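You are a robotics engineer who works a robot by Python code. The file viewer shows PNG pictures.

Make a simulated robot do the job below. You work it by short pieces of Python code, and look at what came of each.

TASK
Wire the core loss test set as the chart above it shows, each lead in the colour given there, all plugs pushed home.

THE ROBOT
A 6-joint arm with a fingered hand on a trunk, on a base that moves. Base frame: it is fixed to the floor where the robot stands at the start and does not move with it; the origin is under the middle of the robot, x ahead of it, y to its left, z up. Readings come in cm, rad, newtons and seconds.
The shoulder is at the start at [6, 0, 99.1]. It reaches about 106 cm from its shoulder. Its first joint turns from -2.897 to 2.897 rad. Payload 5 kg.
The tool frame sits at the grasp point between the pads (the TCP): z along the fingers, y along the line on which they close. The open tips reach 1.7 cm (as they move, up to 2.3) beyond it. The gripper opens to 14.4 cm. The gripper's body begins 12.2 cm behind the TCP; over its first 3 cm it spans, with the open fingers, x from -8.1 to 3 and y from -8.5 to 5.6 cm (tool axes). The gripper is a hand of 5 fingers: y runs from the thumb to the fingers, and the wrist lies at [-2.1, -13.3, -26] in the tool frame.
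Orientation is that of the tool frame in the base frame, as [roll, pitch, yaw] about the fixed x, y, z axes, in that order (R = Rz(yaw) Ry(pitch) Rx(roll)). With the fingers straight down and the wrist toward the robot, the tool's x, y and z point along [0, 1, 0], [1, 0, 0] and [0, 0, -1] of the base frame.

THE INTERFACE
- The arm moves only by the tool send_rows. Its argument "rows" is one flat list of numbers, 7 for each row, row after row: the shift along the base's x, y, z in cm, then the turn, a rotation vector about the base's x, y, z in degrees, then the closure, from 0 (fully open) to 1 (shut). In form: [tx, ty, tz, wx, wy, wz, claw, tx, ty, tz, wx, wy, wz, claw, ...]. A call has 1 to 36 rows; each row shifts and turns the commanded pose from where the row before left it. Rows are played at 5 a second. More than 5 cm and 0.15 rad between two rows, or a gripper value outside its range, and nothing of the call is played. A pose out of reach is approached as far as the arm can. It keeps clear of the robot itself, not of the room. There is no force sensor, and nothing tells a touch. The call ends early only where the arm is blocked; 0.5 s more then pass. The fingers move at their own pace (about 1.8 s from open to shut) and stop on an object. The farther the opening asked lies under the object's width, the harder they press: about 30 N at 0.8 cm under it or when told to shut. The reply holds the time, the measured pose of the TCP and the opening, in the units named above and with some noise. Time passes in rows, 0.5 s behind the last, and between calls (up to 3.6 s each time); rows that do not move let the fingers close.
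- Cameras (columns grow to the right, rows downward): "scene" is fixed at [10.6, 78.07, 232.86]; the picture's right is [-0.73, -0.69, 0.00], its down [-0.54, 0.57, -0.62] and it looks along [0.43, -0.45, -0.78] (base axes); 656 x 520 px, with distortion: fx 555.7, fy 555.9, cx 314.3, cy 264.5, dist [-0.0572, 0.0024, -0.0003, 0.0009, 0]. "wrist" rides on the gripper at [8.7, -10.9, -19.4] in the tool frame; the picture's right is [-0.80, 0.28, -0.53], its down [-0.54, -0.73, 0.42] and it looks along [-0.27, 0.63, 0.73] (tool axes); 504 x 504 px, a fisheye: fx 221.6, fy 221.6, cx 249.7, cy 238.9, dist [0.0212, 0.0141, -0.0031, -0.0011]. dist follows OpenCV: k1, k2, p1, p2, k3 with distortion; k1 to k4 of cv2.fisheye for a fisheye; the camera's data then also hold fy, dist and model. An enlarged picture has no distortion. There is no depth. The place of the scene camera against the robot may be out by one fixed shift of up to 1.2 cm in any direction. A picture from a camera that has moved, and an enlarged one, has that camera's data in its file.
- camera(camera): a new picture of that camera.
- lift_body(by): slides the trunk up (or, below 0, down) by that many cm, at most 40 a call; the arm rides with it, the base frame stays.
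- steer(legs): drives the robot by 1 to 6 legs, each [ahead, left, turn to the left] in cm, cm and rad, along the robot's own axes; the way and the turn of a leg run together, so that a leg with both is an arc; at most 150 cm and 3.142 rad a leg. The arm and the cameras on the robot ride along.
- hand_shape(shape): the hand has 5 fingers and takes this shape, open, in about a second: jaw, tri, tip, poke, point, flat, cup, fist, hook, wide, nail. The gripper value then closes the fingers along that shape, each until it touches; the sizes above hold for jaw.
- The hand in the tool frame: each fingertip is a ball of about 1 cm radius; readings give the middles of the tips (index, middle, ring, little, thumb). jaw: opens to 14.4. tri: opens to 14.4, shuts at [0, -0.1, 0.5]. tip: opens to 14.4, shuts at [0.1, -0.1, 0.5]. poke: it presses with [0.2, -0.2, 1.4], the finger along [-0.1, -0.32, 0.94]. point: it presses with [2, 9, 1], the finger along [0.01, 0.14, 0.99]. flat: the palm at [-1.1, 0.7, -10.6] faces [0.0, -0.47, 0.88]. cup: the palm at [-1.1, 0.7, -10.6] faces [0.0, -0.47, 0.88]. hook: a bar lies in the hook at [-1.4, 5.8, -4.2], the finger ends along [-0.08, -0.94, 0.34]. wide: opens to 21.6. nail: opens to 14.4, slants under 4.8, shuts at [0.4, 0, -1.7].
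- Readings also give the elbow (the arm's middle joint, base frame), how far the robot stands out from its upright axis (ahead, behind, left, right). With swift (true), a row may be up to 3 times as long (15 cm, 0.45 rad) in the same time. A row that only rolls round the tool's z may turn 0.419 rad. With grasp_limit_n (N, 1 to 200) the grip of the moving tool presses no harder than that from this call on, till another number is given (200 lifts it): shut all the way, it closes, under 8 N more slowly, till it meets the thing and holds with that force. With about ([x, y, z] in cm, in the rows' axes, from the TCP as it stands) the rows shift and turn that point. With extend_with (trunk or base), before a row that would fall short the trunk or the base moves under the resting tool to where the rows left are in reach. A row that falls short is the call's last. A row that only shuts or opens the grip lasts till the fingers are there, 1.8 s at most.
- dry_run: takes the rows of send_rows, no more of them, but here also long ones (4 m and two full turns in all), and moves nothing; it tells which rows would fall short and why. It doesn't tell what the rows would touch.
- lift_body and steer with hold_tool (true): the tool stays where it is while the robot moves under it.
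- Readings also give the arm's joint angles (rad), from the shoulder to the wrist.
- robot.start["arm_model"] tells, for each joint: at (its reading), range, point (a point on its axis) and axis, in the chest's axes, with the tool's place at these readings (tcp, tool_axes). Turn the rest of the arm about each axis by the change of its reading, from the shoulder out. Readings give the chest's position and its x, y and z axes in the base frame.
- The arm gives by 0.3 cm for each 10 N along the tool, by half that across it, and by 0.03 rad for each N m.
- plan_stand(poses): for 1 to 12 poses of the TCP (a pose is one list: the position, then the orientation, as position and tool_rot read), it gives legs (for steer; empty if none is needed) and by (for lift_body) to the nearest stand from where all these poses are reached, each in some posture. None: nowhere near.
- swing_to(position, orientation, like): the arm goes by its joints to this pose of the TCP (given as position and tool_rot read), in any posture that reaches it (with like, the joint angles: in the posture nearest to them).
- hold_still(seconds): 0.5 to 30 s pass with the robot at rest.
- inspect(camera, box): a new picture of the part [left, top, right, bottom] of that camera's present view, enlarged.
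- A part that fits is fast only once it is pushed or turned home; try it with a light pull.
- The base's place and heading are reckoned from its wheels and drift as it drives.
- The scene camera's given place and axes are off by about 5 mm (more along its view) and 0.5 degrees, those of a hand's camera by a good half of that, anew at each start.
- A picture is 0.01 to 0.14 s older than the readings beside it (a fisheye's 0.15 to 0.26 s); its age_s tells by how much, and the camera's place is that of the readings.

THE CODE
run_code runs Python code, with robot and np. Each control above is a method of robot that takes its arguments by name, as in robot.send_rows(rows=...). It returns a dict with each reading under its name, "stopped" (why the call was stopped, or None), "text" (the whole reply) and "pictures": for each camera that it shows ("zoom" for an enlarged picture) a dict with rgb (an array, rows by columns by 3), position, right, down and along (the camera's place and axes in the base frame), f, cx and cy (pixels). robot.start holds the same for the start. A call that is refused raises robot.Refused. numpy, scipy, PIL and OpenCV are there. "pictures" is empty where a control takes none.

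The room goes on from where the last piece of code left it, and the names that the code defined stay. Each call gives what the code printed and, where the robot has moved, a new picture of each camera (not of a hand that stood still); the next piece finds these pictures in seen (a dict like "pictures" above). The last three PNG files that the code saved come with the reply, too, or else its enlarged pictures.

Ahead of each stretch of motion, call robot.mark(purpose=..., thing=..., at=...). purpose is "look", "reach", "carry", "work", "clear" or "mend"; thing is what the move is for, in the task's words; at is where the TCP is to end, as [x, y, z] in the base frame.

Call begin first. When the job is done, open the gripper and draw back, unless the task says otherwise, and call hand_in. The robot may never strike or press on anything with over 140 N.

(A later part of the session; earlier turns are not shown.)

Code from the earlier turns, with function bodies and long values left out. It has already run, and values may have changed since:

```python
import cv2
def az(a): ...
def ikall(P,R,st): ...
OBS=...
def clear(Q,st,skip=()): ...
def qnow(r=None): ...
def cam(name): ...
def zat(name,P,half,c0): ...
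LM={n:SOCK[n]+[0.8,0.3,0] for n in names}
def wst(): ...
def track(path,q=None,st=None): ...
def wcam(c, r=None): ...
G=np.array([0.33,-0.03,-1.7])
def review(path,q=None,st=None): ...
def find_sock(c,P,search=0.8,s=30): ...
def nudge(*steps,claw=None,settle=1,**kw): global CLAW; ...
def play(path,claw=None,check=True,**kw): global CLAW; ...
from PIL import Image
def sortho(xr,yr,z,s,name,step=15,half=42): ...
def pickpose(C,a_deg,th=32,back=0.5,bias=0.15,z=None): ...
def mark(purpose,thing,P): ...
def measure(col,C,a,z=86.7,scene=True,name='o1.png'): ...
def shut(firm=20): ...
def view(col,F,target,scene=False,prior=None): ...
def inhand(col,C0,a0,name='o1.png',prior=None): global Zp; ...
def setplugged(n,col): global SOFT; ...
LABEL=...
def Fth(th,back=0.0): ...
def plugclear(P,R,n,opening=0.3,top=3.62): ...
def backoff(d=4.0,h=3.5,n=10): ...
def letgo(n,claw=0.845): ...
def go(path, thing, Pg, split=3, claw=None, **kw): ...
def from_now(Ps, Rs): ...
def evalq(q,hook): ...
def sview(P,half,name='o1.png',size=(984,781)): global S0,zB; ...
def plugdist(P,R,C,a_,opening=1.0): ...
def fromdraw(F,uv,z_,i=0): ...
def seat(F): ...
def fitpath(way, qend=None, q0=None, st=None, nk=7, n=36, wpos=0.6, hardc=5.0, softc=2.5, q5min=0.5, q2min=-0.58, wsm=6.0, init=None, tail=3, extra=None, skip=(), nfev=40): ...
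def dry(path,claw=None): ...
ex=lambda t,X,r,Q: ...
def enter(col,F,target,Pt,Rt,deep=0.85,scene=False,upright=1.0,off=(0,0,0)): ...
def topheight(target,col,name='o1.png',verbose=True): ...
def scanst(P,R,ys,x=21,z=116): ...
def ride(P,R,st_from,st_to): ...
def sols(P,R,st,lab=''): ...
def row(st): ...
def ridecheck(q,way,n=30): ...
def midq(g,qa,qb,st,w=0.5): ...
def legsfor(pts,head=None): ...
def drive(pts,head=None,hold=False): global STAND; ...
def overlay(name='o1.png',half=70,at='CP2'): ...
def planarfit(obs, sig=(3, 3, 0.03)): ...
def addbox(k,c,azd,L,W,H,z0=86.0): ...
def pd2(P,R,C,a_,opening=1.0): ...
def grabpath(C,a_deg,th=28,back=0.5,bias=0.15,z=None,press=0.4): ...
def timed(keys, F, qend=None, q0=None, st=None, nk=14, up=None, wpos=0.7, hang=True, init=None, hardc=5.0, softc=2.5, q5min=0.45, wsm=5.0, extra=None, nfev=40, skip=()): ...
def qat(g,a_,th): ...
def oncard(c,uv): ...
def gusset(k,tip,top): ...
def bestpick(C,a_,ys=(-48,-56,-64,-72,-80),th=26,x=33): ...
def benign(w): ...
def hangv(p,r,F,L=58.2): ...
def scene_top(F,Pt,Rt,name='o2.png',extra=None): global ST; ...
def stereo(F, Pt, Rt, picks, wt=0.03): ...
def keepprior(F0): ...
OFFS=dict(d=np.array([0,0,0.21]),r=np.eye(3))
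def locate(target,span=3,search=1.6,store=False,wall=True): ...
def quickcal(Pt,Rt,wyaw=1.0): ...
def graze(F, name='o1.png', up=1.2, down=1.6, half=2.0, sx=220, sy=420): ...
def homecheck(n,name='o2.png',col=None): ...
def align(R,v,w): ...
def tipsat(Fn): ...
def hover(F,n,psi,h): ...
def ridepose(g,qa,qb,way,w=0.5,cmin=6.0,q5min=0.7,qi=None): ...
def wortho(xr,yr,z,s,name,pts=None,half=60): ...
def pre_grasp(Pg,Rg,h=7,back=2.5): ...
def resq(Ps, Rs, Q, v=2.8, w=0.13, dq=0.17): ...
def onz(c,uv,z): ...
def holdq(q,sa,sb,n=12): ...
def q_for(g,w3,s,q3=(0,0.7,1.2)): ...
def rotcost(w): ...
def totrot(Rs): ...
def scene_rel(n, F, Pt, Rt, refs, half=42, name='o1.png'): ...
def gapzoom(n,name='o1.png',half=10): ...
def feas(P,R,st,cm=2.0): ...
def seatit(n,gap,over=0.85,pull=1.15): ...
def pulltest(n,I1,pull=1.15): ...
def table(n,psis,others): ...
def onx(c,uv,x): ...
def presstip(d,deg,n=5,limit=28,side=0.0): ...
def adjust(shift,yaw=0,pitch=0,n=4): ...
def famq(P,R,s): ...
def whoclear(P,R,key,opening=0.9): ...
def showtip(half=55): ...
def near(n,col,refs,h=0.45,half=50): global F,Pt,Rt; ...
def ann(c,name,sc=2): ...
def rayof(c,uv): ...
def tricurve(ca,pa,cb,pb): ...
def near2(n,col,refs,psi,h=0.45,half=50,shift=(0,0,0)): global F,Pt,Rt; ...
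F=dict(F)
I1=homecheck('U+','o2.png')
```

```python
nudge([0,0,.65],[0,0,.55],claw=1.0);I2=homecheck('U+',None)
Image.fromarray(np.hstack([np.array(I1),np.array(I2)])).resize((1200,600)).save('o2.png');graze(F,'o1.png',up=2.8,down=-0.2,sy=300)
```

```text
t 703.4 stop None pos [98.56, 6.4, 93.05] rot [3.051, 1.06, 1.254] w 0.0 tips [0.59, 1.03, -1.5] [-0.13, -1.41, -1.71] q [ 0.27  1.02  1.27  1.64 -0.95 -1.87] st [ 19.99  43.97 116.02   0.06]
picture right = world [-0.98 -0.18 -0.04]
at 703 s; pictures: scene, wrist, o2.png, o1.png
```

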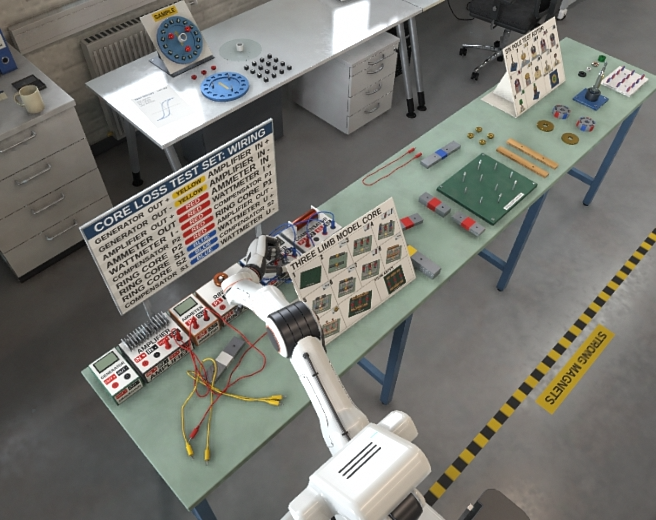

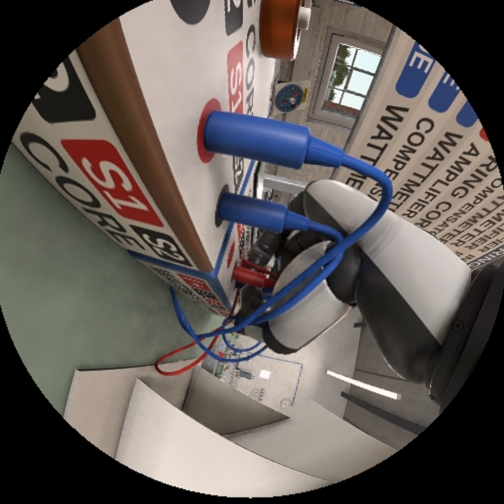

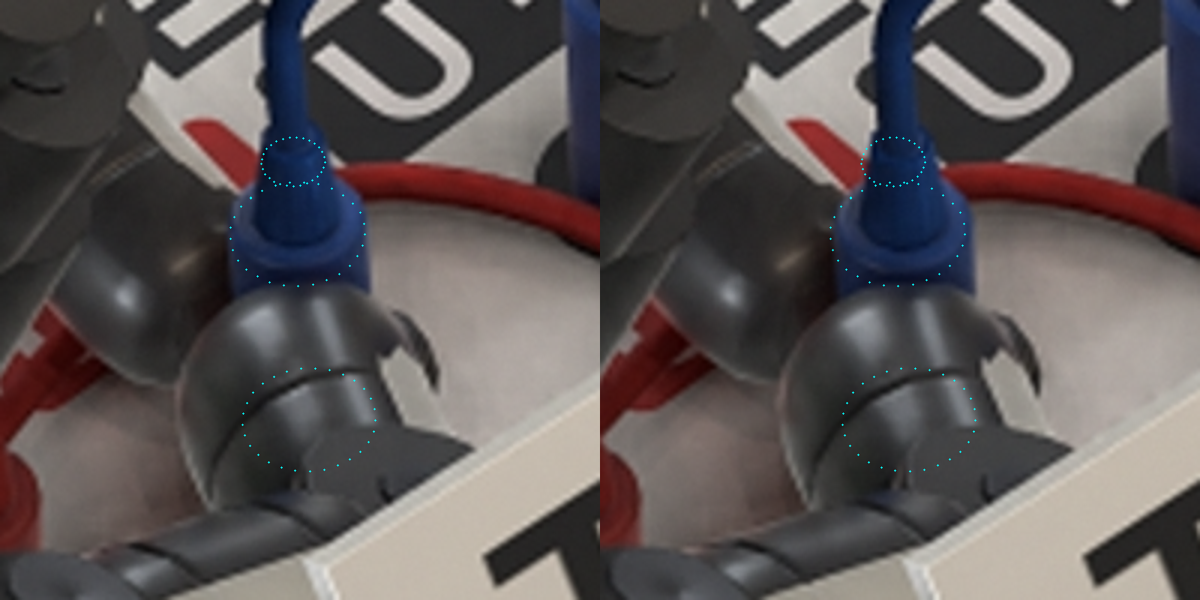

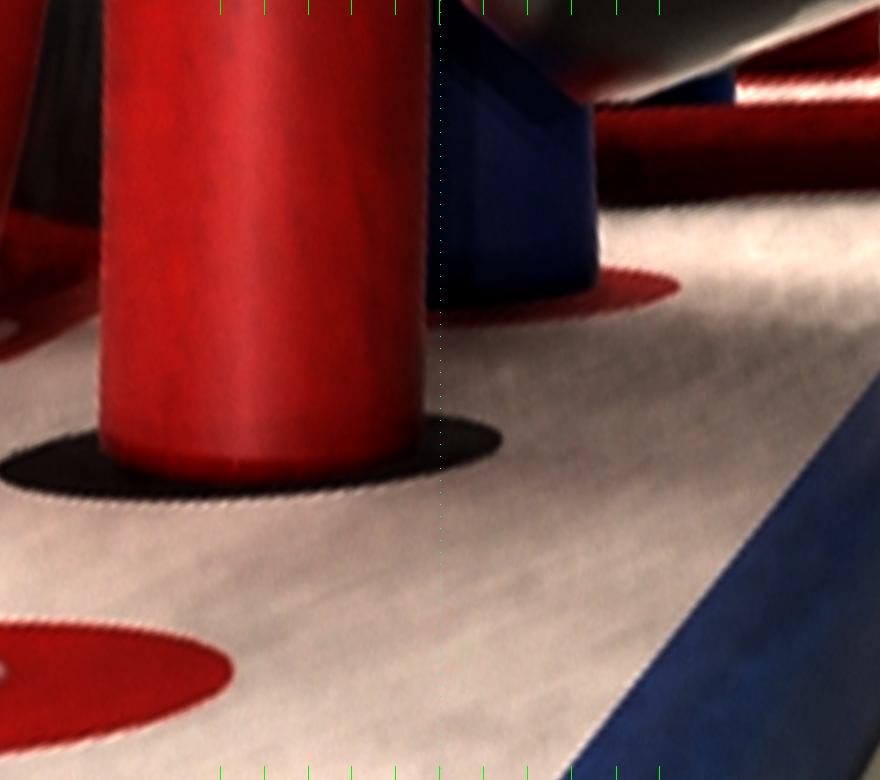

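```python
nudge([0,0,.5],claw=1.0);I2=homecheck('U+',None)
Image.fromarray(np.hstack([np.array(I1),np.array(I2)])).resize((1200,600)).save('o2.png');graze(F,'o1.png',up=2.8,down=-0.2,sy=300)
```

```text
t 703.9 stop None pos [98.43, 6.3, 93.09] rot [3.052, 1.062, 1.256] w 0.0 tips [0.56, 1.01, -1.39] [0.07, -1.33, -1.76] q [ 0.27  1.02  1.28  1.64 -0.95 -1.87] st [ 20.02  44.14 116.06   0.06]
picture right = world [-0.98 -0.18 -0.04]
at 704 s; pictures: scene, wrist, o2.png, o1.png
```

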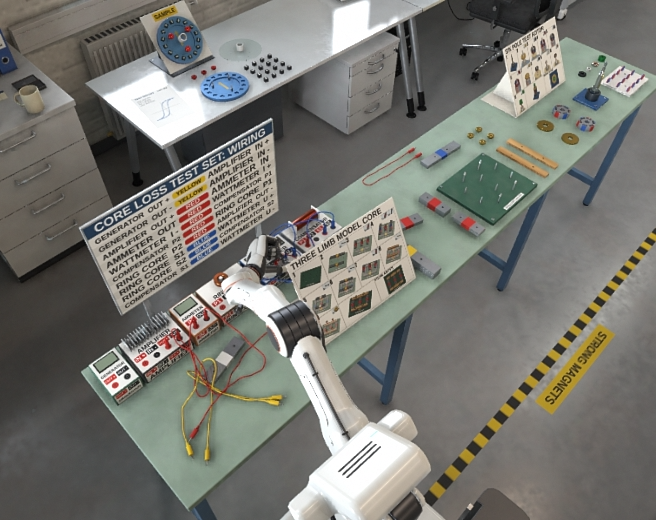

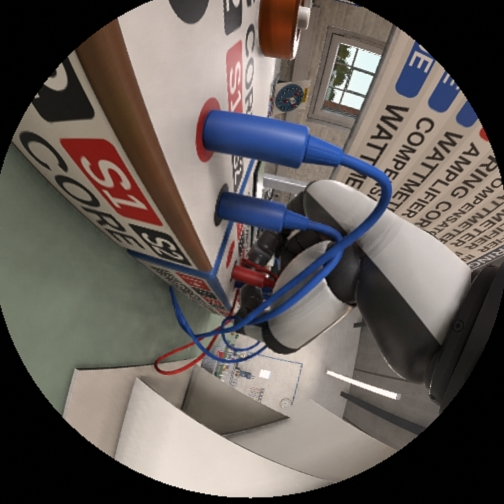

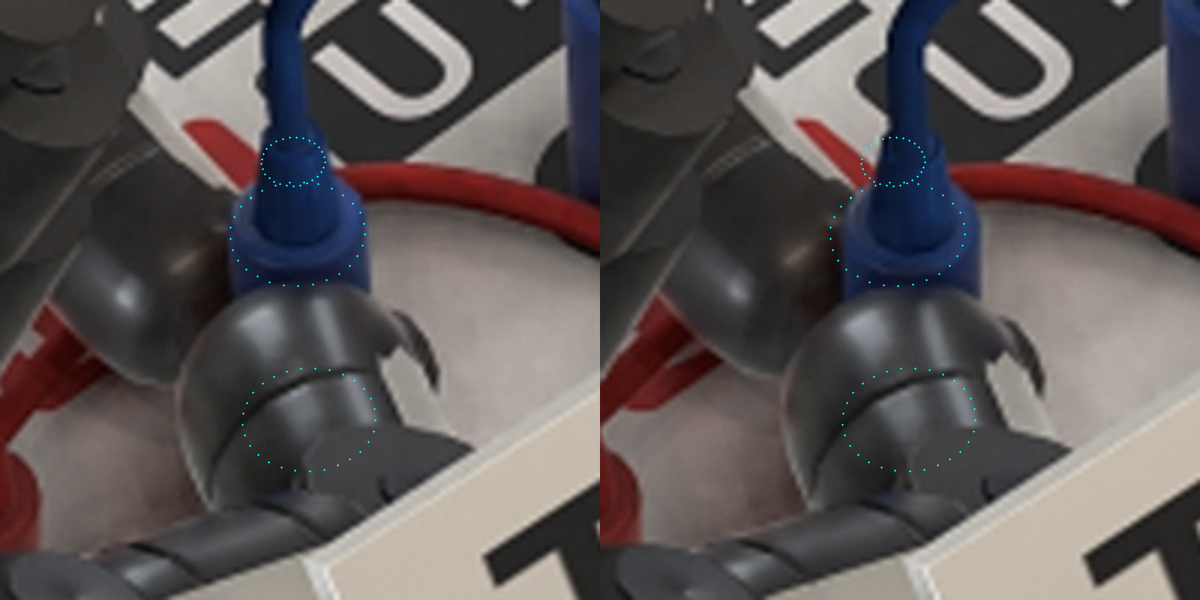

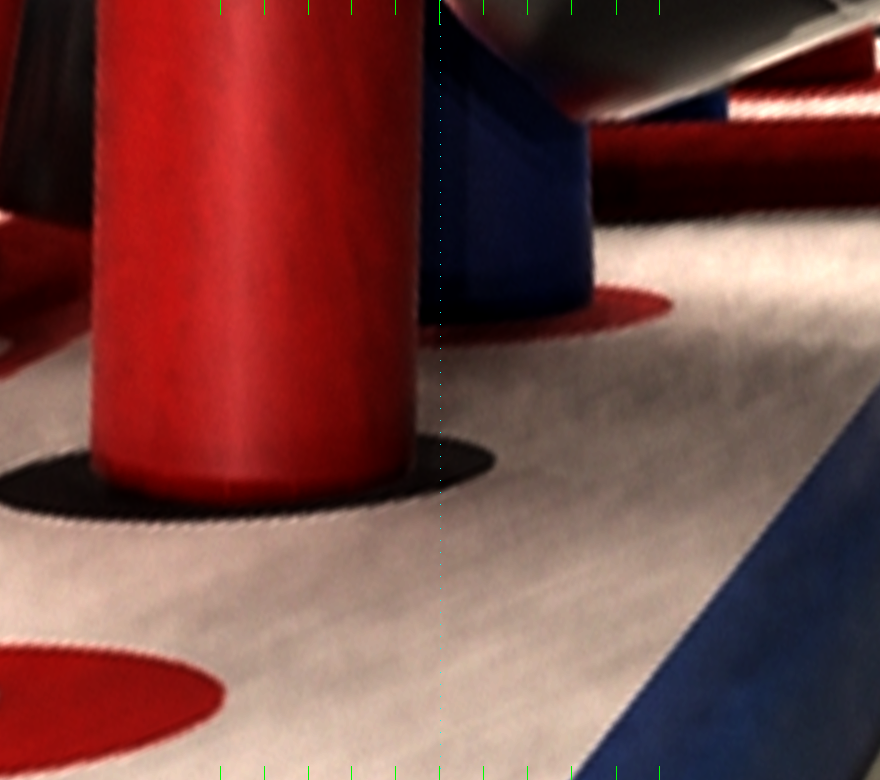

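```python
setplugged('U+','b');st=wst()
Cg=np.array([84.4,19.6,86.5])
for a in (245,255,262,267):
    for th in (26,30):
        Pg,Rg=pickpose(Cg,a,th,0.5,0.1);Pp=pre_grasp(Pg,Rg,7,1.5)
        print(a,th,famq(Pg,Rg,st),famq(Pp,Rg,st),{k:whoclear(Pg,Rg,k,2.3)[0] for k in ('bar','boxes','card','cardfoot')})
for psi in (70,80,90,100,110):
    P,R=hover(Fth(25,.1),'RP2',psi,-1.3);print('RP2',psi,famq(P,R,st),{n:np.round(plugclear(P,R,n),2) for n in ('RS1','MO','MI')},whoclear(P,R,'boxes',.3)[0],whoclear(P,R,'toroid',.3)[0])
for psi in (70,80,90,100,110):
    P,R=hover(Fth(25,.1),'I+',psi,-1.3);print('I+',psi,famq(P,R,st),{n:np.round(plugclear(P,R,n),2) for n in ('RS1','RS2','RP2','I-')},whoclear(P,R,'boxes',.3)[0],whoclear(P,R,'toroid',.3)[0])
sortho((58,100),(10,74),86.3,16,'o1.png')
```

```text
245 26 [] [] {'bar': (18, 1.91), 'boxes': (10, 1.71), 'card': (3, 9.52), 'cardfoot': (7, 3.84)}
245 30 [] [] {'bar': (20, 1.69), 'boxes': (10, 1.57), 'card': (3, 9.76), 'cardfoot': (7, 3.86)}
255 26 [([-2.55, -2.42, 1.16], 0.31, 3.4)] [([-2.42, -2.58, 1.27], 0.28, 3.0)] {'bar': (18, 1.37), 'boxes': (10, 1.79), 'card': (3, 8.41), 'cardfoot': (6, 4.51)}
255 30 [([-2.57, -2.46, 1.23], 0.3, 3.1)] [([-2.44, -2.62, 1.34], 0.24, 2.7)] {'bar': (18, 1.28), 'boxes': (10, 1.71), 'card': (3, 8.64), 'cardfoot': (6, 4.52)}
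262 26 [([-2.74, -2.22, 0.97], 0.12, 4.7)] [([-2.64, -2.36, 1.04], 0.22, 4.6)] {'bar': (18, 1.41), 'boxes': (10, 1.99), 'card': (3, 7.65), 'cardfoot': (6, 4.98)}
262 30 [([-2.77, -2.24, 1.03], 0.09, 4.6)] [([-2.68, -2.37, 1.1], 0.18, 4.4)] {'bar': (18, 1.32), 'boxes': (10, 1.95), 'card': (3, 7.87), 'cardfoot': (6, 4.98)}
267 26 [([-2.85, -2.11, 0.86], 0.02, 5.8)] [([-2.76, -2.23, 0.92], 0.1, 5.8)] {'bar': (17, 1.66), 'boxes': (10, 2.2), 'card': (3, 7.12), 'cardfoot': (0, 4.8)}
267 30 [] [([-2.81, -2.24, 0.97], 0.06, 5.7)] {'bar': (17, 1.34), 'boxes': (10, 2.19), 'card': (3, 7.33), 'cardfoot': (0, 4.81)}
RP2 70 [([2.06, -1.36, -1.83], 0.81, 4.6)] {'RS1': array([3.1, 0. ]), 'MO': array([ 0.08, 11.  ]), 'MI': array([ 1.11, 12.  ])} (26, 0.75) (2, 0.68)
RP2 80 [([1.81, -1.19, -1.77], 1.05, 5.7)] {'RS1': array([3.35, 0.  ]), 'MO': array([ 1.15, 22.  ]), 'MI': array([ 1.49, 12.  ])} (0, 0.85) (2, 1.59)
RP2 90 [([1.53, -1.05, -1.68], 0.94, 6.8)] {'RS1': array([3.46, 6.  ]), 'MO': array([ 0.72, 22.  ]), 'MI': array([ 1.69, 22.  ])} (0, 0.85) (1, 2.21)
RP2 100 [([1.22, -0.95, -1.55], 0.8, 7.9)] {'RS1': array([3.21, 6.  ]), 'MO': array([0.92, 5.  ]), 'MI': array([ 2.08, 22.  ])} (0, 0.85) (1, 2.85)
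RP2 110 [([0.87, -0.89, -1.39], 0.69, 8.6)] {'RS1': array([2.94, 6.  ]), 'MO': array([-0.19,  5.  ]), 'MI': array([ 3.22, 22.  ])} (0, 0.85) (1, 3.51)
I+ 70 [([1.85, -1.16, -1.9], 1.01, 4.6)] {'RS1': array([ 0.08, 11.  ]), 'RS2': array([ 2.07, 13.  ]), 'RP2': array([ 1.11, 12.  ]), 'I-': array([3.1, 0. ])} (26, 0.76) (22, 2.61)
I+ 80 [([1.57, -1.01, -1.8], 1.12, 5.7)] {'RS1': array([ 1.15, 22.  ]), 'RS2': array([ 1.74, 13.  ]), 'RP2': array([ 1.49, 12.  ]), 'I-': array([3.35, 0.  ])} (0, 0.86) (5, 2.02)
I+ 90 [([1.25, -0.88, -1.67], 0.97, 6.8)] {'RS1': array([ 0.72, 22.  ]), 'RS2': array([ 1.55, 13.  ]), 'RP2': array([ 1.69, 22.  ]), 'I-': array([3.46, 6.  ])} (0, 0.86) (5, 2.2)
I+ 100 [([0.88, -0.8, -1.48], 0.85, 6.9)] {'RS1': array([0.92, 5.  ]), 'RS2': array([ 1.53, 13.  ]), 'RP2': array([ 2.08, 22.  ]), 'I-': array([3.21, 6.  ])} (0, 0.86) (4, 3.09)
I+ 110 [([0.49, -0.77, -1.27], 0.78, 4.0)] {'RS1': array([-0.19,  5.  ]), 'RS2': array([0.98, 4.  ]), 'RP2': array([ 3.22, 22.  ]), 'I-': array([2.94, 6.  ])} (0, 0.86) (3, 3.41)
at 704 s; pictures: o1.png
```

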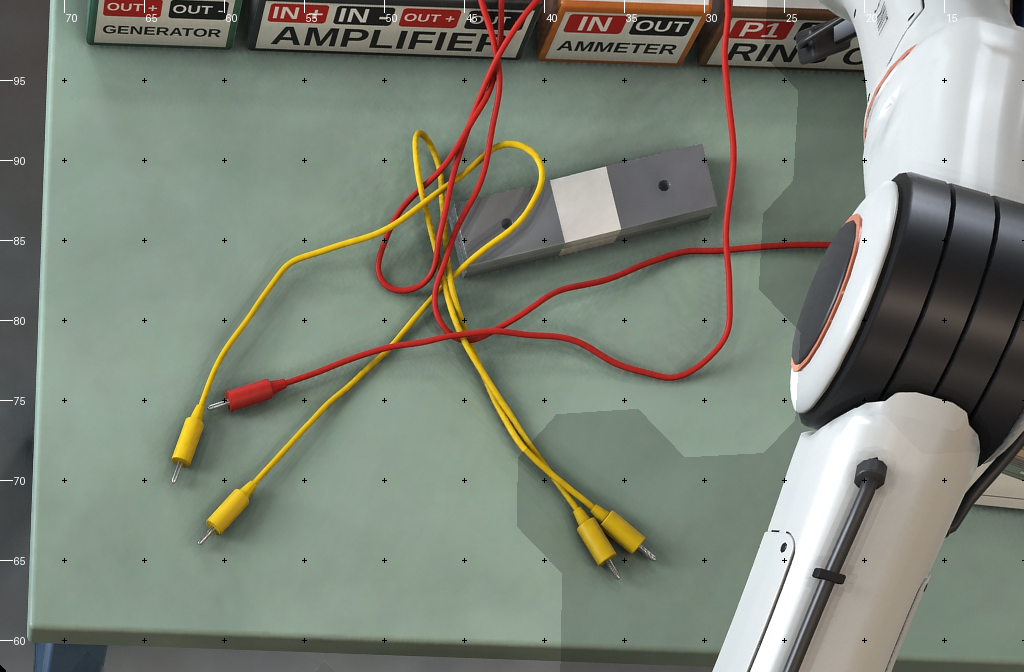

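```python
Pg,Rg=pickpose(Cg,260,28,0.5,0.1);Pp=pre_grasp(Pg,Rg,7.5,1.5)
qs=sols(Pp,Rg,st,'pre');qe=[q for q in qs if q[4]<0 and q[2]>0.4][0]
print({k:round(float(v.min()),1) for k,v in clear(np.array([q for q in ikall(Pg,Rg,st) if q[4]<0 and q[2]>.4]),st).items() if v.min()<8})
pre=backoff(0.8,6.5)
Q1,ok=track(list(zip(*pre)),None,st);q1=Q1[-1];print(ok,q1)
g1=pre[0][-1]+pre[1][-1]@G;ge=Pp+Rg@G;print(g1,ge)
way=[g1+[-2.5,4,5],[88,22,107],[82,31,105],ge+[-1.5,4,5]]
Ps,Rs,Q=fitpath(way,qe,q0=q1,nk=10,q5min=.55,wpos=.25,extra=rotcost(12))
PP=list(pre[0])+Ps[1:];RR=list(pre[1])+Rs[1:]
path=resq(*from_now(PP,RR),Q,v=3.2,dq=.19);print(len(path));review(path);print(dry(path,0.845))
Qt,_=track(path,None,st)
for (p,r),q in list(zip(path,Qt))[::3]: print(np.round(p+r@G,1),q.round(2))
```

```text
pre [([0.14, 1.17, 0.77, -2.6, -2.43, 1.14], ('chart', 4.0)), ([0.14, 1.17, 0.77, -1.32, 2.43, 2.41], ('chart', 4.0))]
{'chart': 4.2, 'boxes': 3.0, 'bench': 0.3, 'bar': 1.3, 'cardfoot': 5.0, 'pMI': 5.3, 'top': 2.4, 'pRS2': 6.6, 'pMO': 2.4, 'pRS1': 5.0}
True [ 0.26  0.91  1.31  1.73 -0.94 -1.99]
[ 97.89   3.13 100.03] [84.88 21.56 94.97]
cost 80.7 pos err 4.5
41
ok True 41 / 41 qend [ 0.14  1.17  0.77 -2.6  -2.43  1.14] min|q5| 0.54 maxstep [0.03 0.09 0.13 0.17 0.12 0.14] lim 0.26 {'chart': 4.0, 'card': 4.5, 'boxes': 1.2, 'bench': 7.1, 'bar': 6.5, 'toroid': 7.5, 'pRS2': -0.3, 'pI-': -0.5, 'pU-': 3.0, 'pMO': 7.1, 'pRS1': 2.5, 'pU+': -0.3}
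True
[97.7  2.5 94.2] [ 0.27  1.01  1.28  1.65 -0.95 -1.88]
[ 97.5   3.6 101. ] [ 0.26  0.85  1.4   1.61 -0.9  -1.95]
[ 96.4   8.5 104.9] [ 0.26  0.62  1.73  1.11 -0.75 -1.75]
[ 95.9  12.6 105.5] [ 0.29  0.51  1.9   0.6  -0.66 -1.5 ]
[ 95.1  16.5 105.4] [ 0.34  0.43  2.    0.09 -0.59 -1.22]
[ 93.1  20.1 105.7] [ 0.37  0.35  2.07 -0.41 -0.54 -0.91]
[ 90.2  22.9 106.1] [ 0.42  0.26  2.12 -0.92 -0.55 -0.57]
[ 86.8  25.6 106.4] [ 0.45  0.19  2.13 -1.43 -0.64 -0.2 ]
[ 83.6  28.7 105.7] [ 0.45  0.18  2.06 -1.92 -0.84  0.21]
[ 82.3  30.5 104.6] [ 0.38  0.27  1.87 -2.24 -1.11  0.54]
[ 82.5  29.  102.8] [ 0.31  0.45  1.61 -2.44 -1.42  0.76]
[ 83.2  25.7 100.1] [ 0.26  0.69  1.31 -2.55 -1.76  0.92]
[84.1 23.2 97.3] [ 0.2   0.95  1.01 -2.59 -2.12  1.04]
[84.8 21.7 95.1] [ 0.15  1.15  0.78 -2.6  -2.41  1.13]
at 704 s; pictures: scene, wrist
```

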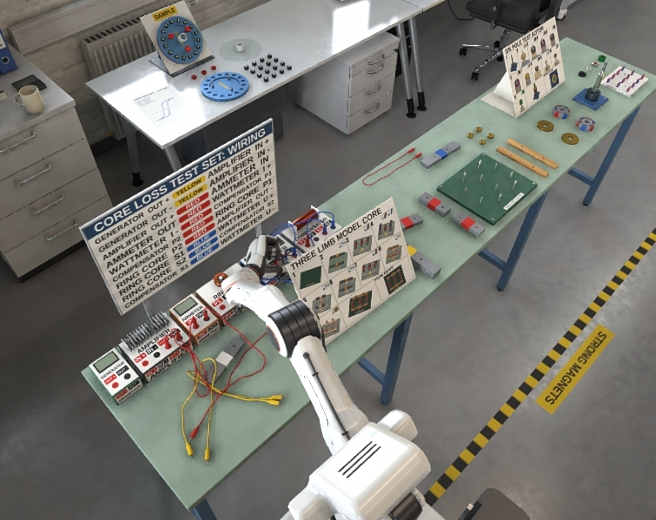

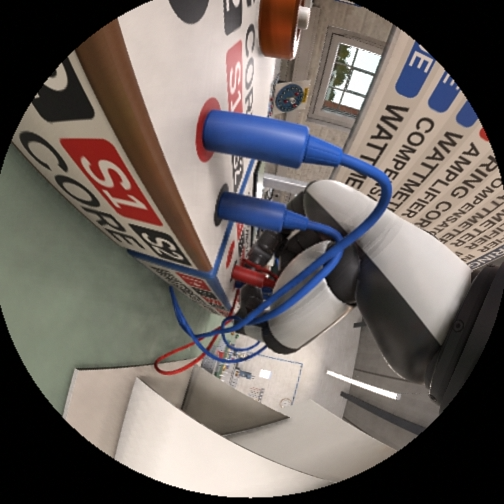

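```python
letgo('U+')
path=resq(*from_now(PP,RR),Q,v=3.0,dq=.19)
go(path,'free plug of the red lead from '+LABEL['AO-'],Pg,claw=0.845)
Wf=wcam(cam('wrist'));Image.fromarray(zat('wrist',Cg,60,Wf)['rgb']).resize((900,900),Image.BICUBIC).save('o1.png')
sview(LM['I-']+[0,2,2],55,'o2.png')
```

```text
t 705.2 stop None pos [98.37, 6.34, 93.43] rot [3.042, 1.065, 1.249] w 2.37 tips [0.41, 2.27, -1.58] [0.31, -2.28, -1.75] q [ 0.27  1.01  1.29  1.63 -0.95 -1.86] st [ 19.89  44.16 116.08   0.06]
t 714.8 stop None pos [84.7, 25.64, 93.53] rot [3.129, -0.487, -1.675] w 2.23 tips [0.38, 2.23, -1.59] [0.29, -2.16, -1.77] q [ 0.14  1.18  0.75 -2.58 -2.46  1.15] st [ 19.91  44.19 116.08   0.06]
  err [-0.   -0.1   0.12] [ 4. 11. -0.] rows 42
at 715 s; pictures: scene, wrist, o1.png, o2.png
```

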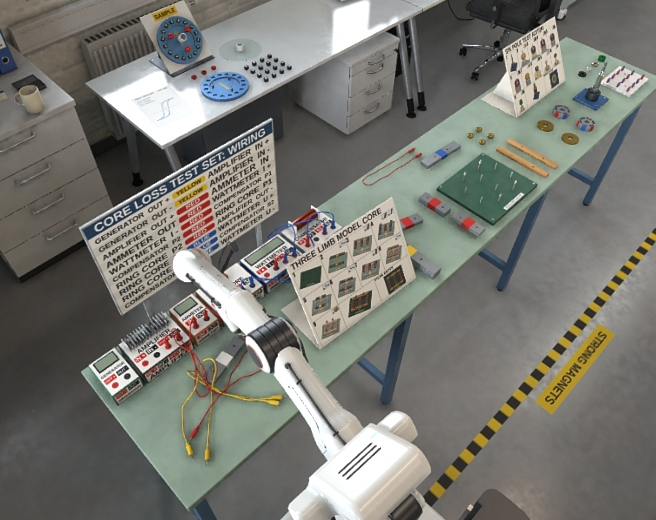

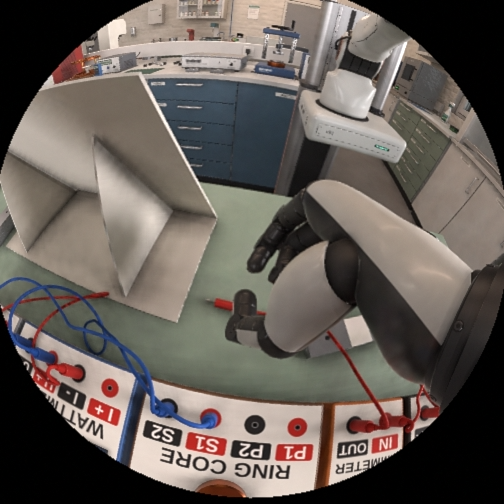

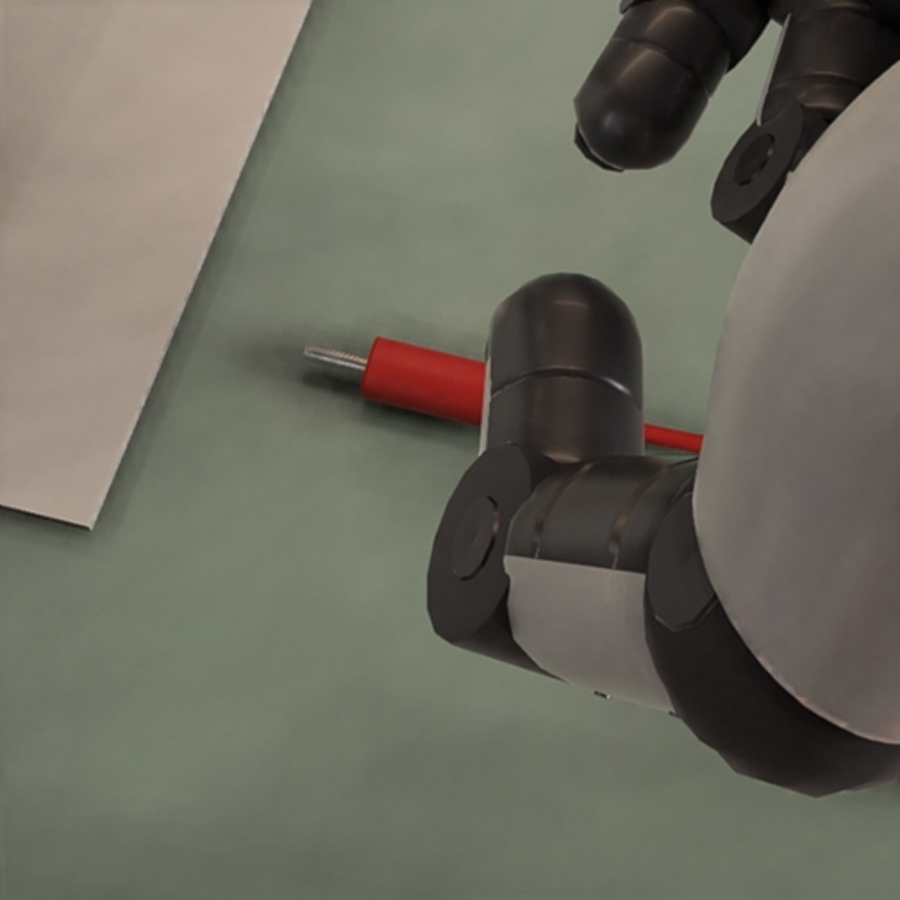

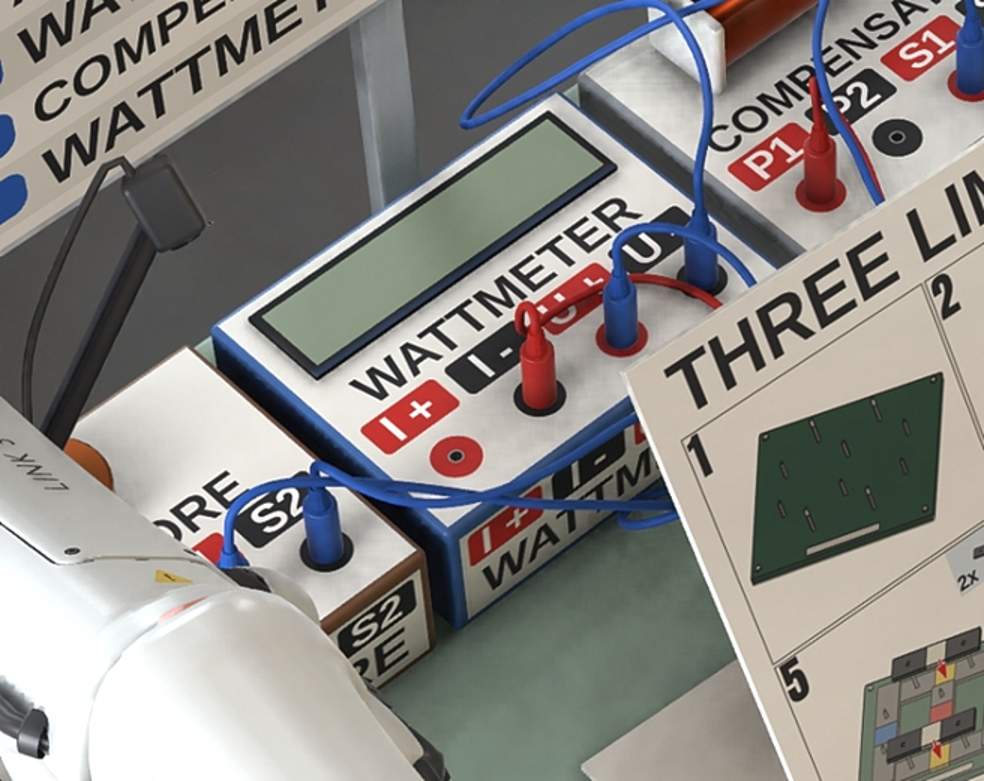

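```python
S0=robot.start['pictures']['scene']['rgb'].astype(float);S1=cam('scene')['rgb'].astype(float)
def shiftof(A,B,box):
    l,t,r,b=box;a=cv2.cvtColor(A[t:b,l:r].astype(np.float32),cv2.COLOR_RGB2GRAY);bb=cv2.cvtColor(B[t:b,l:r].astype(np.float32),cv2.COLOR_RGB2GRAY)
    W=np.eye(2,3,dtype=np.float32);cc,W=cv2.findTransformECC(a,bb,W,cv2.MOTION_TRANSLATION,(3,100,1e-6),None,1);return W[:,2].round(2),round(cc,3)
for nm,b in dict(chartTL=(72,215,120,262),chartTR=(235,112,282,160),chartBR=(240,170,284,220),chartBL=(100,280,140,318),card=(350,195,415,260),gen=(85,345,125,400),far=(470,20,560,110),shelf=(130,5,300,110)).items(): print(nm,shiftof(S0,S1,b))
Image.fromarray(np.hstack([S0[100:340,60:300],S1[100:340,60:300]]).astype(np.uint8)).resize((1440,720),Image.BICUBIC).save('o1.png')
print({k:round(float(v.min()),1) for k,v in clear(qnow()[None],wst()).items() if v.min()<8}, OBS['chart'])
```

```text
chartTL (array([ 0.21, -0.08], dtype=float32), 0.988)
chartTR (array([ 0.19, -0.08], dtype=float32), 0.993)
chartBR (array([ 0.16, -0.08], dtype=float32), 0.983)
chartBL (array([ 0.21, -0.09], dtype=float32), 0.989)
card (array([0.07, 0.01], dtype=float32), 0.618)
gen (array([ 0.19, -0.08], dtype=float32), 0.991)
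far (array([ 0.09, -0.05], dtype=float32), 0.996)
shelf (array([ 0.12, -0.02], dtype=float32), 0.998)
{'chart': 3.9, 'boxes': 5.5, 'bench': 8.0, 'bar': 6.7, 'pRS2': 7.6, 'pMO': 7.3, 'pRS1': 5.4} (array([111.6,  53. ,  99.8]), array([[-0.04, -1.  ,  0.  ],
       [ 0.  ,  0.  ,  1.  ],
       [ 1.  , -0.04, -0.  ]]), array([61.04, 40.  ,  1.5 ]))
at 715 s; pictures: o1.png
```

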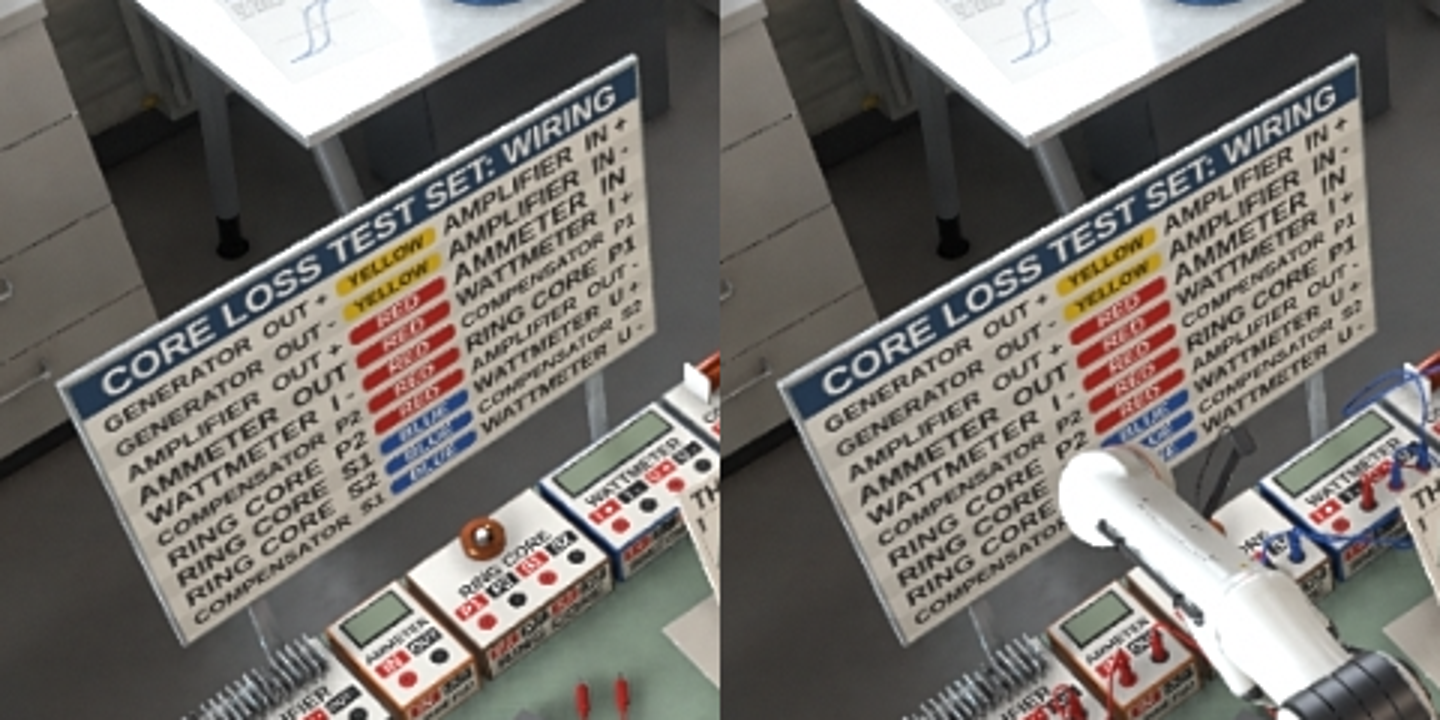

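```python
Fm=measure('r',Cg,az(267),86.5,scene=False,name='o1.png')
Wf=wcam(cam('wrist'))
for n in ('RP1','RP2','I+'):
    c=wcam(zat('wrist',LM[n],42,Wf));f=find_sock(c,LM[n],0.8);print(n,None if not f else (np.round(f['X']-LM[n],2),round(f['score'],2)))
print(OFFS)
for a in (258,262):
    Pg,Rg=pickpose(Fm['C'],a,28,0.5,0.1);print(a,famq(Pg,Rg,wst()),{k:whoclear(Pg,Rg,k,2.3)[0] for k in ('bar','boxes','cardfoot')},{n:np.round(plugclear(Pg,Rg,n,2.3),2) for n in ('RS1','MO','RS2')})
```

```text
r C [84.32 19.53 86.5 ] a [-0.1 -1.   0. ] az -95.6 [33] [0.48]
RP1 (array([ 0.01, -0.25,  0.  ]), 0.85)
RP2 (array([ 0.07, -0.2 ,  0.  ]), 0.86)
I+ (array([ 0.27, -0.15,  0.  ]), 0.85)
{'d': array([0. , 0. , 0.1]), 'r': array([[ 1.,  0., -0.],
       [ 0.,  1.,  0.],
       [ 0., -0.,  1.]])}
258 [([-2.65, -2.34, 1.1], 0.21, 3.9)] {'bar': (18, 1.34), 'boxes': (10, 1.91), 'cardfoot': (6, 4.64)} {'RS1': array([ 3.87, 10.  ]), 'MO': array([ 4.5, 24. ]), 'RS2': array([5.22, 8.  ])}
262 [([-2.75, -2.23, 1.0], 0.11, 4.7)] {'bar': (18, 1.44), 'boxes': (10, 2.05), 'cardfoot': (6, 4.9)} {'RS1': array([ 4.11, 10.  ]), 'MO': array([ 4.5, 24. ]), 'RS2': array([5.48, 8.  ])}
at 715 s; pictures: o1.png
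```

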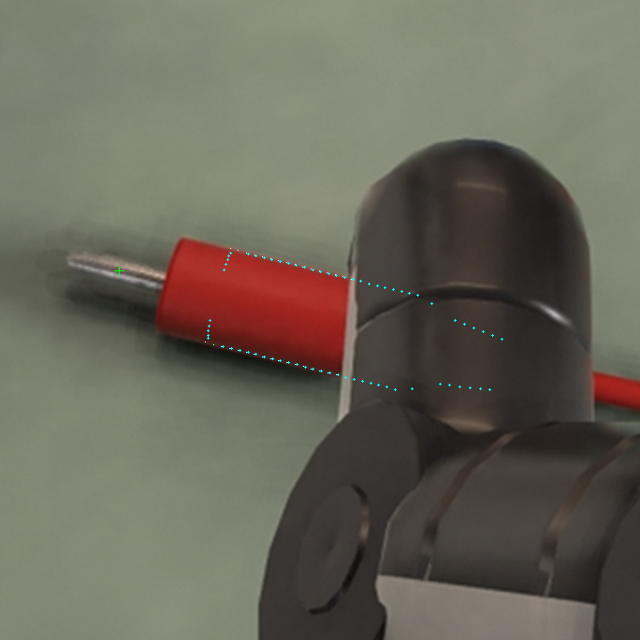

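```python
Fm=measure('r',np.array([84.26,18.88,86.5]),az(264.4),86.5,scene=False,name='o1.png')
```

```text
r C [84.25 18.82 86.5 ] a [-0.1 -1.  -0. ] az -95.5 [51] [0.42]
at 715 s; pictures: o1.png
```

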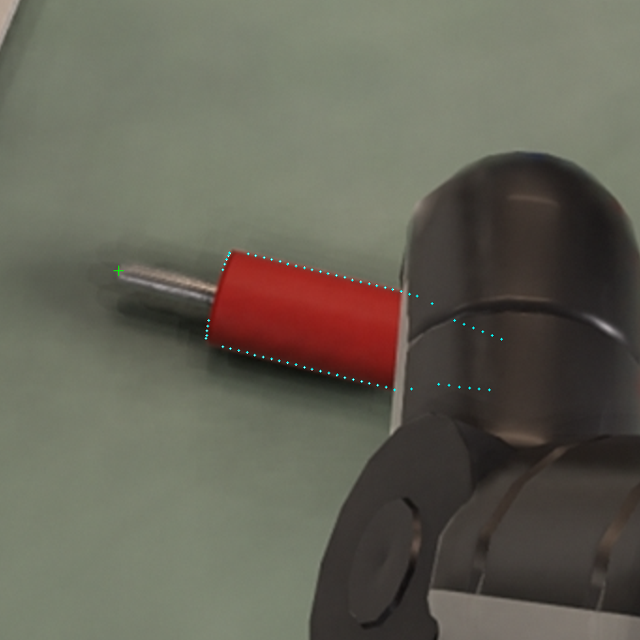

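```python
Cg=np.array([84.25,18.82,86.5])
path=grabpath(Cg,261,28,0.5,0.1,press=0.55);ok=review(path) and dry(path,0.845)
if ok:
    mark('reach','free plug of the red lead from '+LABEL['AO-'],path[-1][0]);play(path,0.845)
    shut(15)
    mark('carry','red plug for '+LABEL['RP2'],hover(Fth(25,.1),'RP2',88,2.6)[0])
    nudge(*[[0,0,.8]]*4,claw=1.0)
    F=inhand('r',Fth(26,.1)['C'],Fth(26,.1)['a']);seat(F)
```

```text
ok True 8 / 8 qend [ 0.17  1.3   0.74 -2.74 -2.25  1.01] min|q5| 2.25 maxstep [0.01 0.02 0.02 0.04 0.06 0.04] lim 0.12 {'chart': 3.8, 'card': 7.4, 'boxes': 3.2, 'bench': -0.2, 'bar': 1.8, 'cardfoot': 4.2, 'pMI': 5.2, 'top': 1.8, 'pRS2': 6.3, 'pMO': 2.5, 'pRS1': 4.6}
t 716.8 stop None pos [84.17, 23.53, 85.41] rot [-3.131, -0.491, -1.669] w 2.29 tips [0.37, 2.08, -1.53] [0.32, -2.2, -1.8] q [ 0.17  1.27  0.77 -2.76 -2.22  1.  ] st [ 19.85  44.18 116.09   0.06]
  err [-0.26  0.09  0.05] [-4. -9. -1.] rows 8
t 717.5 stop None pos [84.46, 23.61, 85.4] rot [-3.131, -0.49, -1.667] w 1.42 tips [0.4, 1.58, -1.56] [0.33, -1.63, -1.78] q [ 0.17  1.27  0.77 -2.76 -2.21  0.99] st [ 19.87  44.19 116.08   0.06]
t 718.6 stop None pos [84.46, 23.59, 85.44] rot [-3.131, -0.49, -1.667] w 0.62 tips [0.6, 1.13, -1.69] [0.4, -1.44, -1.89] q [ 0.17  1.27  0.77 -2.76 -2.21  0.99] st [ 19.89  44.19 116.08   0.06]
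t 720.0 stop None pos [84.31, 23.54, 88.44] rot [-3.133, -0.49, -1.668] w 0.52 tips [0.5, 1.23, -1.64] [0.31, -1.44, -1.75] q [ 0.17  1.22  0.8  -2.73 -2.25  1.01] st [ 19.9   44.18 116.08   0.06]
C [ 0.26 -0.06 -1.  ] a [ 0.89 -0.11  0.45] theta 26.7 tip [ 2.7  -0.35  0.22] rms 0.20 {'side': 22, 'rel': 12, 'pin': 8, 'tip': 0, 'front': 18, 'frontp': 11, 'rear': 2, 'rearin': 21} [  6.2  -14.77   2.06   0.09]
tips along/perp (index, thumb) [-0.21, 0.68, -0.14, 0.69]
at 720 s; pictures: scene, wrist, o1.png
```

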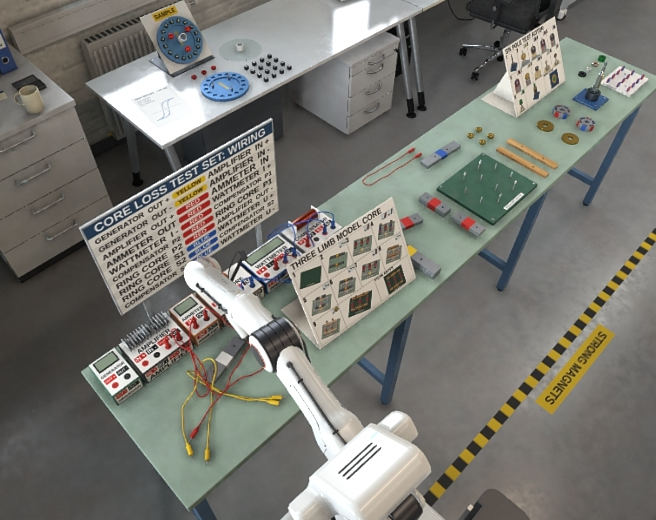

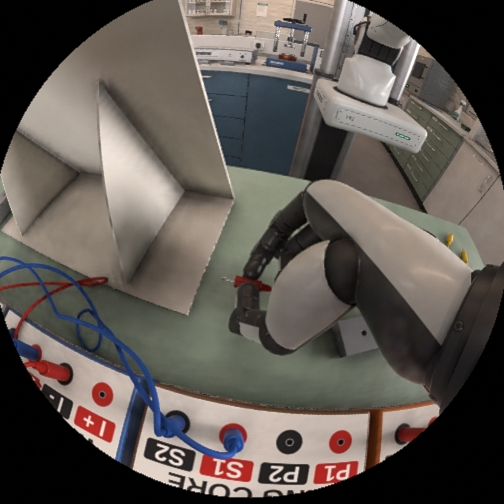

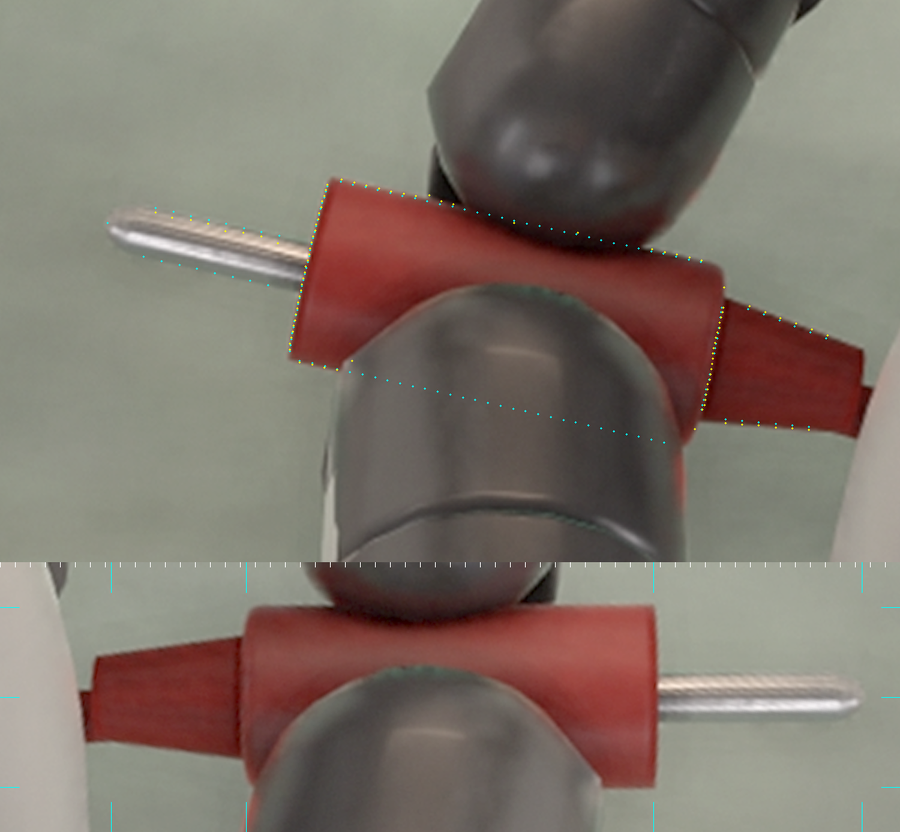

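```python
st=wst();Fgood=dict(F)
for psi in (76,82,88,94):
    P,R=hover(F,'RP2',psi,-1.35);print('RP2',psi,{n:np.round(plugclear(P,R,n),2) for n in ('RS1','MO','MI')},whoclear(P,R,'boxes',.3)[:2],whoclear(P,R,'toroid',.3)[0])
Ph,Rh=hover(F,'RP2',84,2.8);qe=[q for q in sols(Ph,Rh,st,'hover') if q[4]<0][0]
gh=Ph+Rh@G
way=[[83,24,97],[82,28,103],[87,26,106],gh+[-2.5,0.8,6.0]]
Ps,Rs,Q=fitpath(way,qe,nk=10,q5min=.55,wpos=.35,extra=rotcost(12))
path=resq(*from_now(Ps,Rs),Q,v=2.8,dq=.18);print(len(path));ok=review(path) and dry(path,1.0)
for p,r in path[::3]: print(np.round(p+r@G,1),np.round(r@F['a'],2),np.round(r[:,2],2))
```

```text
RP2 76 {'RS1': array([3.07, 0.  ]), 'MO': array([ 0.89, 11.  ]), 'MI': array([ 1.07, 12.  ])} [(6, 0.43), (7, 0.65)] (2, 1.2)
RP2 82 {'RS1': array([3.22, 0.  ]), 'MO': array([ 0.74, 22.  ]), 'MI': array([ 1.83, 12.  ])} [(6, 0.43), (0, 0.66)] (2, 1.71)
RP2 88 {'RS1': array([3.33, 6.  ]), 'MO': array([ 0.64, 22.  ]), 'MI': array([ 1.91, 22.  ])} [(6, 0.43), (0, 0.66)] (1, 2.04)
RP2 94 {'RS1': array([3.18, 6.  ]), 'MO': array([ 0.76, 22.  ]), 'MI': array([ 2.08, 22.  ])} [(6, 0.43), (0, 0.66)] (1, 2.39)
hover [([-0.05, 0.82, 1.6, 1.64, -1.14, -1.62], ('chart', 5.6)), ([-0.06, 0.82, 1.6, -2.12, 1.14, 0.9], ('chart', 5.6))]
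cost 68.0 pos err 1.2
39
ok True 39 / 39 qend [-0.05  0.82  1.6   1.64 -1.14 -1.62] min|q5| 0.55 maxstep [0.03 0.09 0.1  0.16 0.12 0.13] lim 0.13 {'chart': 5.1, 'card': 4.5, 'boxes': 4.4, 'bench': 3.1, 'bar': 3.0, 'toroid': 4.2, 'cardfoot': 5.6, 'pAO+': 7.6, 'pAO-': 6.7, 'pMI': 3.2, 'top': 5.2, 'pRS2': 6.6, 'pMO': 2.4, 'pRS1': 3.1}
[84.2 19.5 90.2] [-0.07 -1.    0.01] [-0.06 -0.46 -0.89]
[84.  21.6 93.7] [-0.25 -0.96 -0.1 ] [ 0.08 -0.39 -0.92]
[83.2 23.9 97.3] [-0.39 -0.88 -0.28] [ 0.26 -0.33 -0.91]
[82.2 26.  99.5] [-0.45 -0.74 -0.5 ] [ 0.42 -0.28 -0.86]
[ 81.9  27.6 102.1] [-0.42 -0.57 -0.7 ] [ 0.58 -0.27 -0.77]
[ 83.7  27.6 104.4] [-0.33 -0.41 -0.85] [ 0.69 -0.34 -0.63]
[ 86.3  26.3 105.6] [-0.25 -0.3  -0.92] [ 0.72 -0.45 -0.53]
[ 89.1  25.4 106. ] [-0.19 -0.21 -0.96] [ 0.69 -0.54 -0.48]
[ 91.8  25.2 105.7] [-0.13 -0.14 -0.98] [ 0.64 -0.62 -0.45]
[ 94.2  25.2 104.7] [-0.08 -0.08 -0.99] [ 0.56 -0.7  -0.44]
[ 96.1  25.  103.1] [-0.04 -0.04 -1.  ] [ 0.43 -0.79 -0.44]
[ 97.6  24.6 100.9] [-0.01 -0.02 -1.  ] [ 0.25 -0.87 -0.43]
[98.2 24.4 98.3] [ 0.   -0.01 -1.  ] [ 0.02 -0.9  -0.44]
at 720 s; pictures: scene, wrist
```

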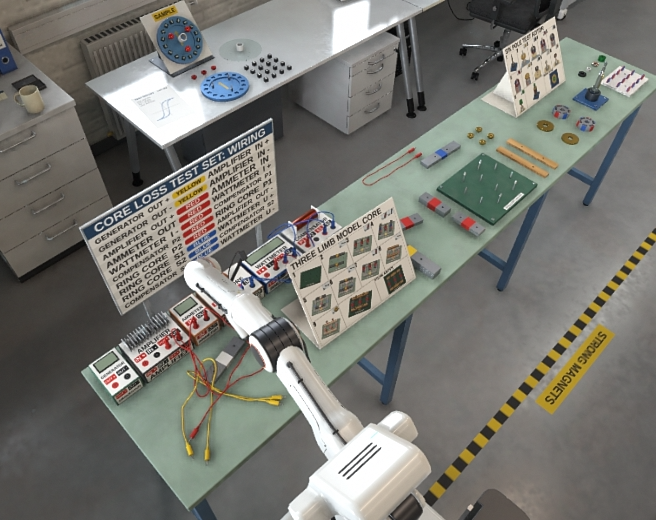

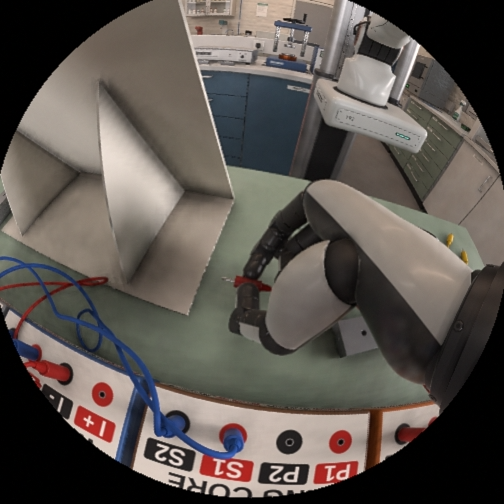

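```python
if ok:
    play(path+[path[-1]],1.0)
    F,Pt,Rt=view('r',F,'RP2',True)
    sview(LM['RP2']+[-6,5,0],70,'o3.png')
```

```text
t 729.7 stop None pos [97.99, 28.24, 97.26] rot [2.913, 1.096, 1.328] w 0.26 tips [0.5, 1.05, -1.54] [0.28, -1.42, -1.73] q [-0.05  0.82  1.59  1.65 -1.14 -1.63] st [ 20.03  44.15 116.16   0.06]
  err [ 0.09 -0.03 -0.1 ] [-2.  2.  1.] rows 40
C [ 0.19 -0.07 -0.88] a [ 0.94 -0.05  0.35] theta 20.4 tip [ 2.76 -0.2   0.07] rms 0.18 {'side': 16, 'rel': 12, 'pin': 13, 'tip': 0, 'front': 18, 'frontp': 11, 'rear': 1, 'rearin': 21} [ 4.91  4.48  1.31 -0.17]
too few sockets ['RP1']
wall fails operands could not be broadcast together with shapes (0,) (3,) 
by readings
tip-socket [0.25 0.11 2.72] tilt 7.0
  along view -0.01 across 0.27 axis [ 0.07  0.1  -0.99]
at 737 s; pictures: scene, wrist, o1.png, o2.png, o3.png
```

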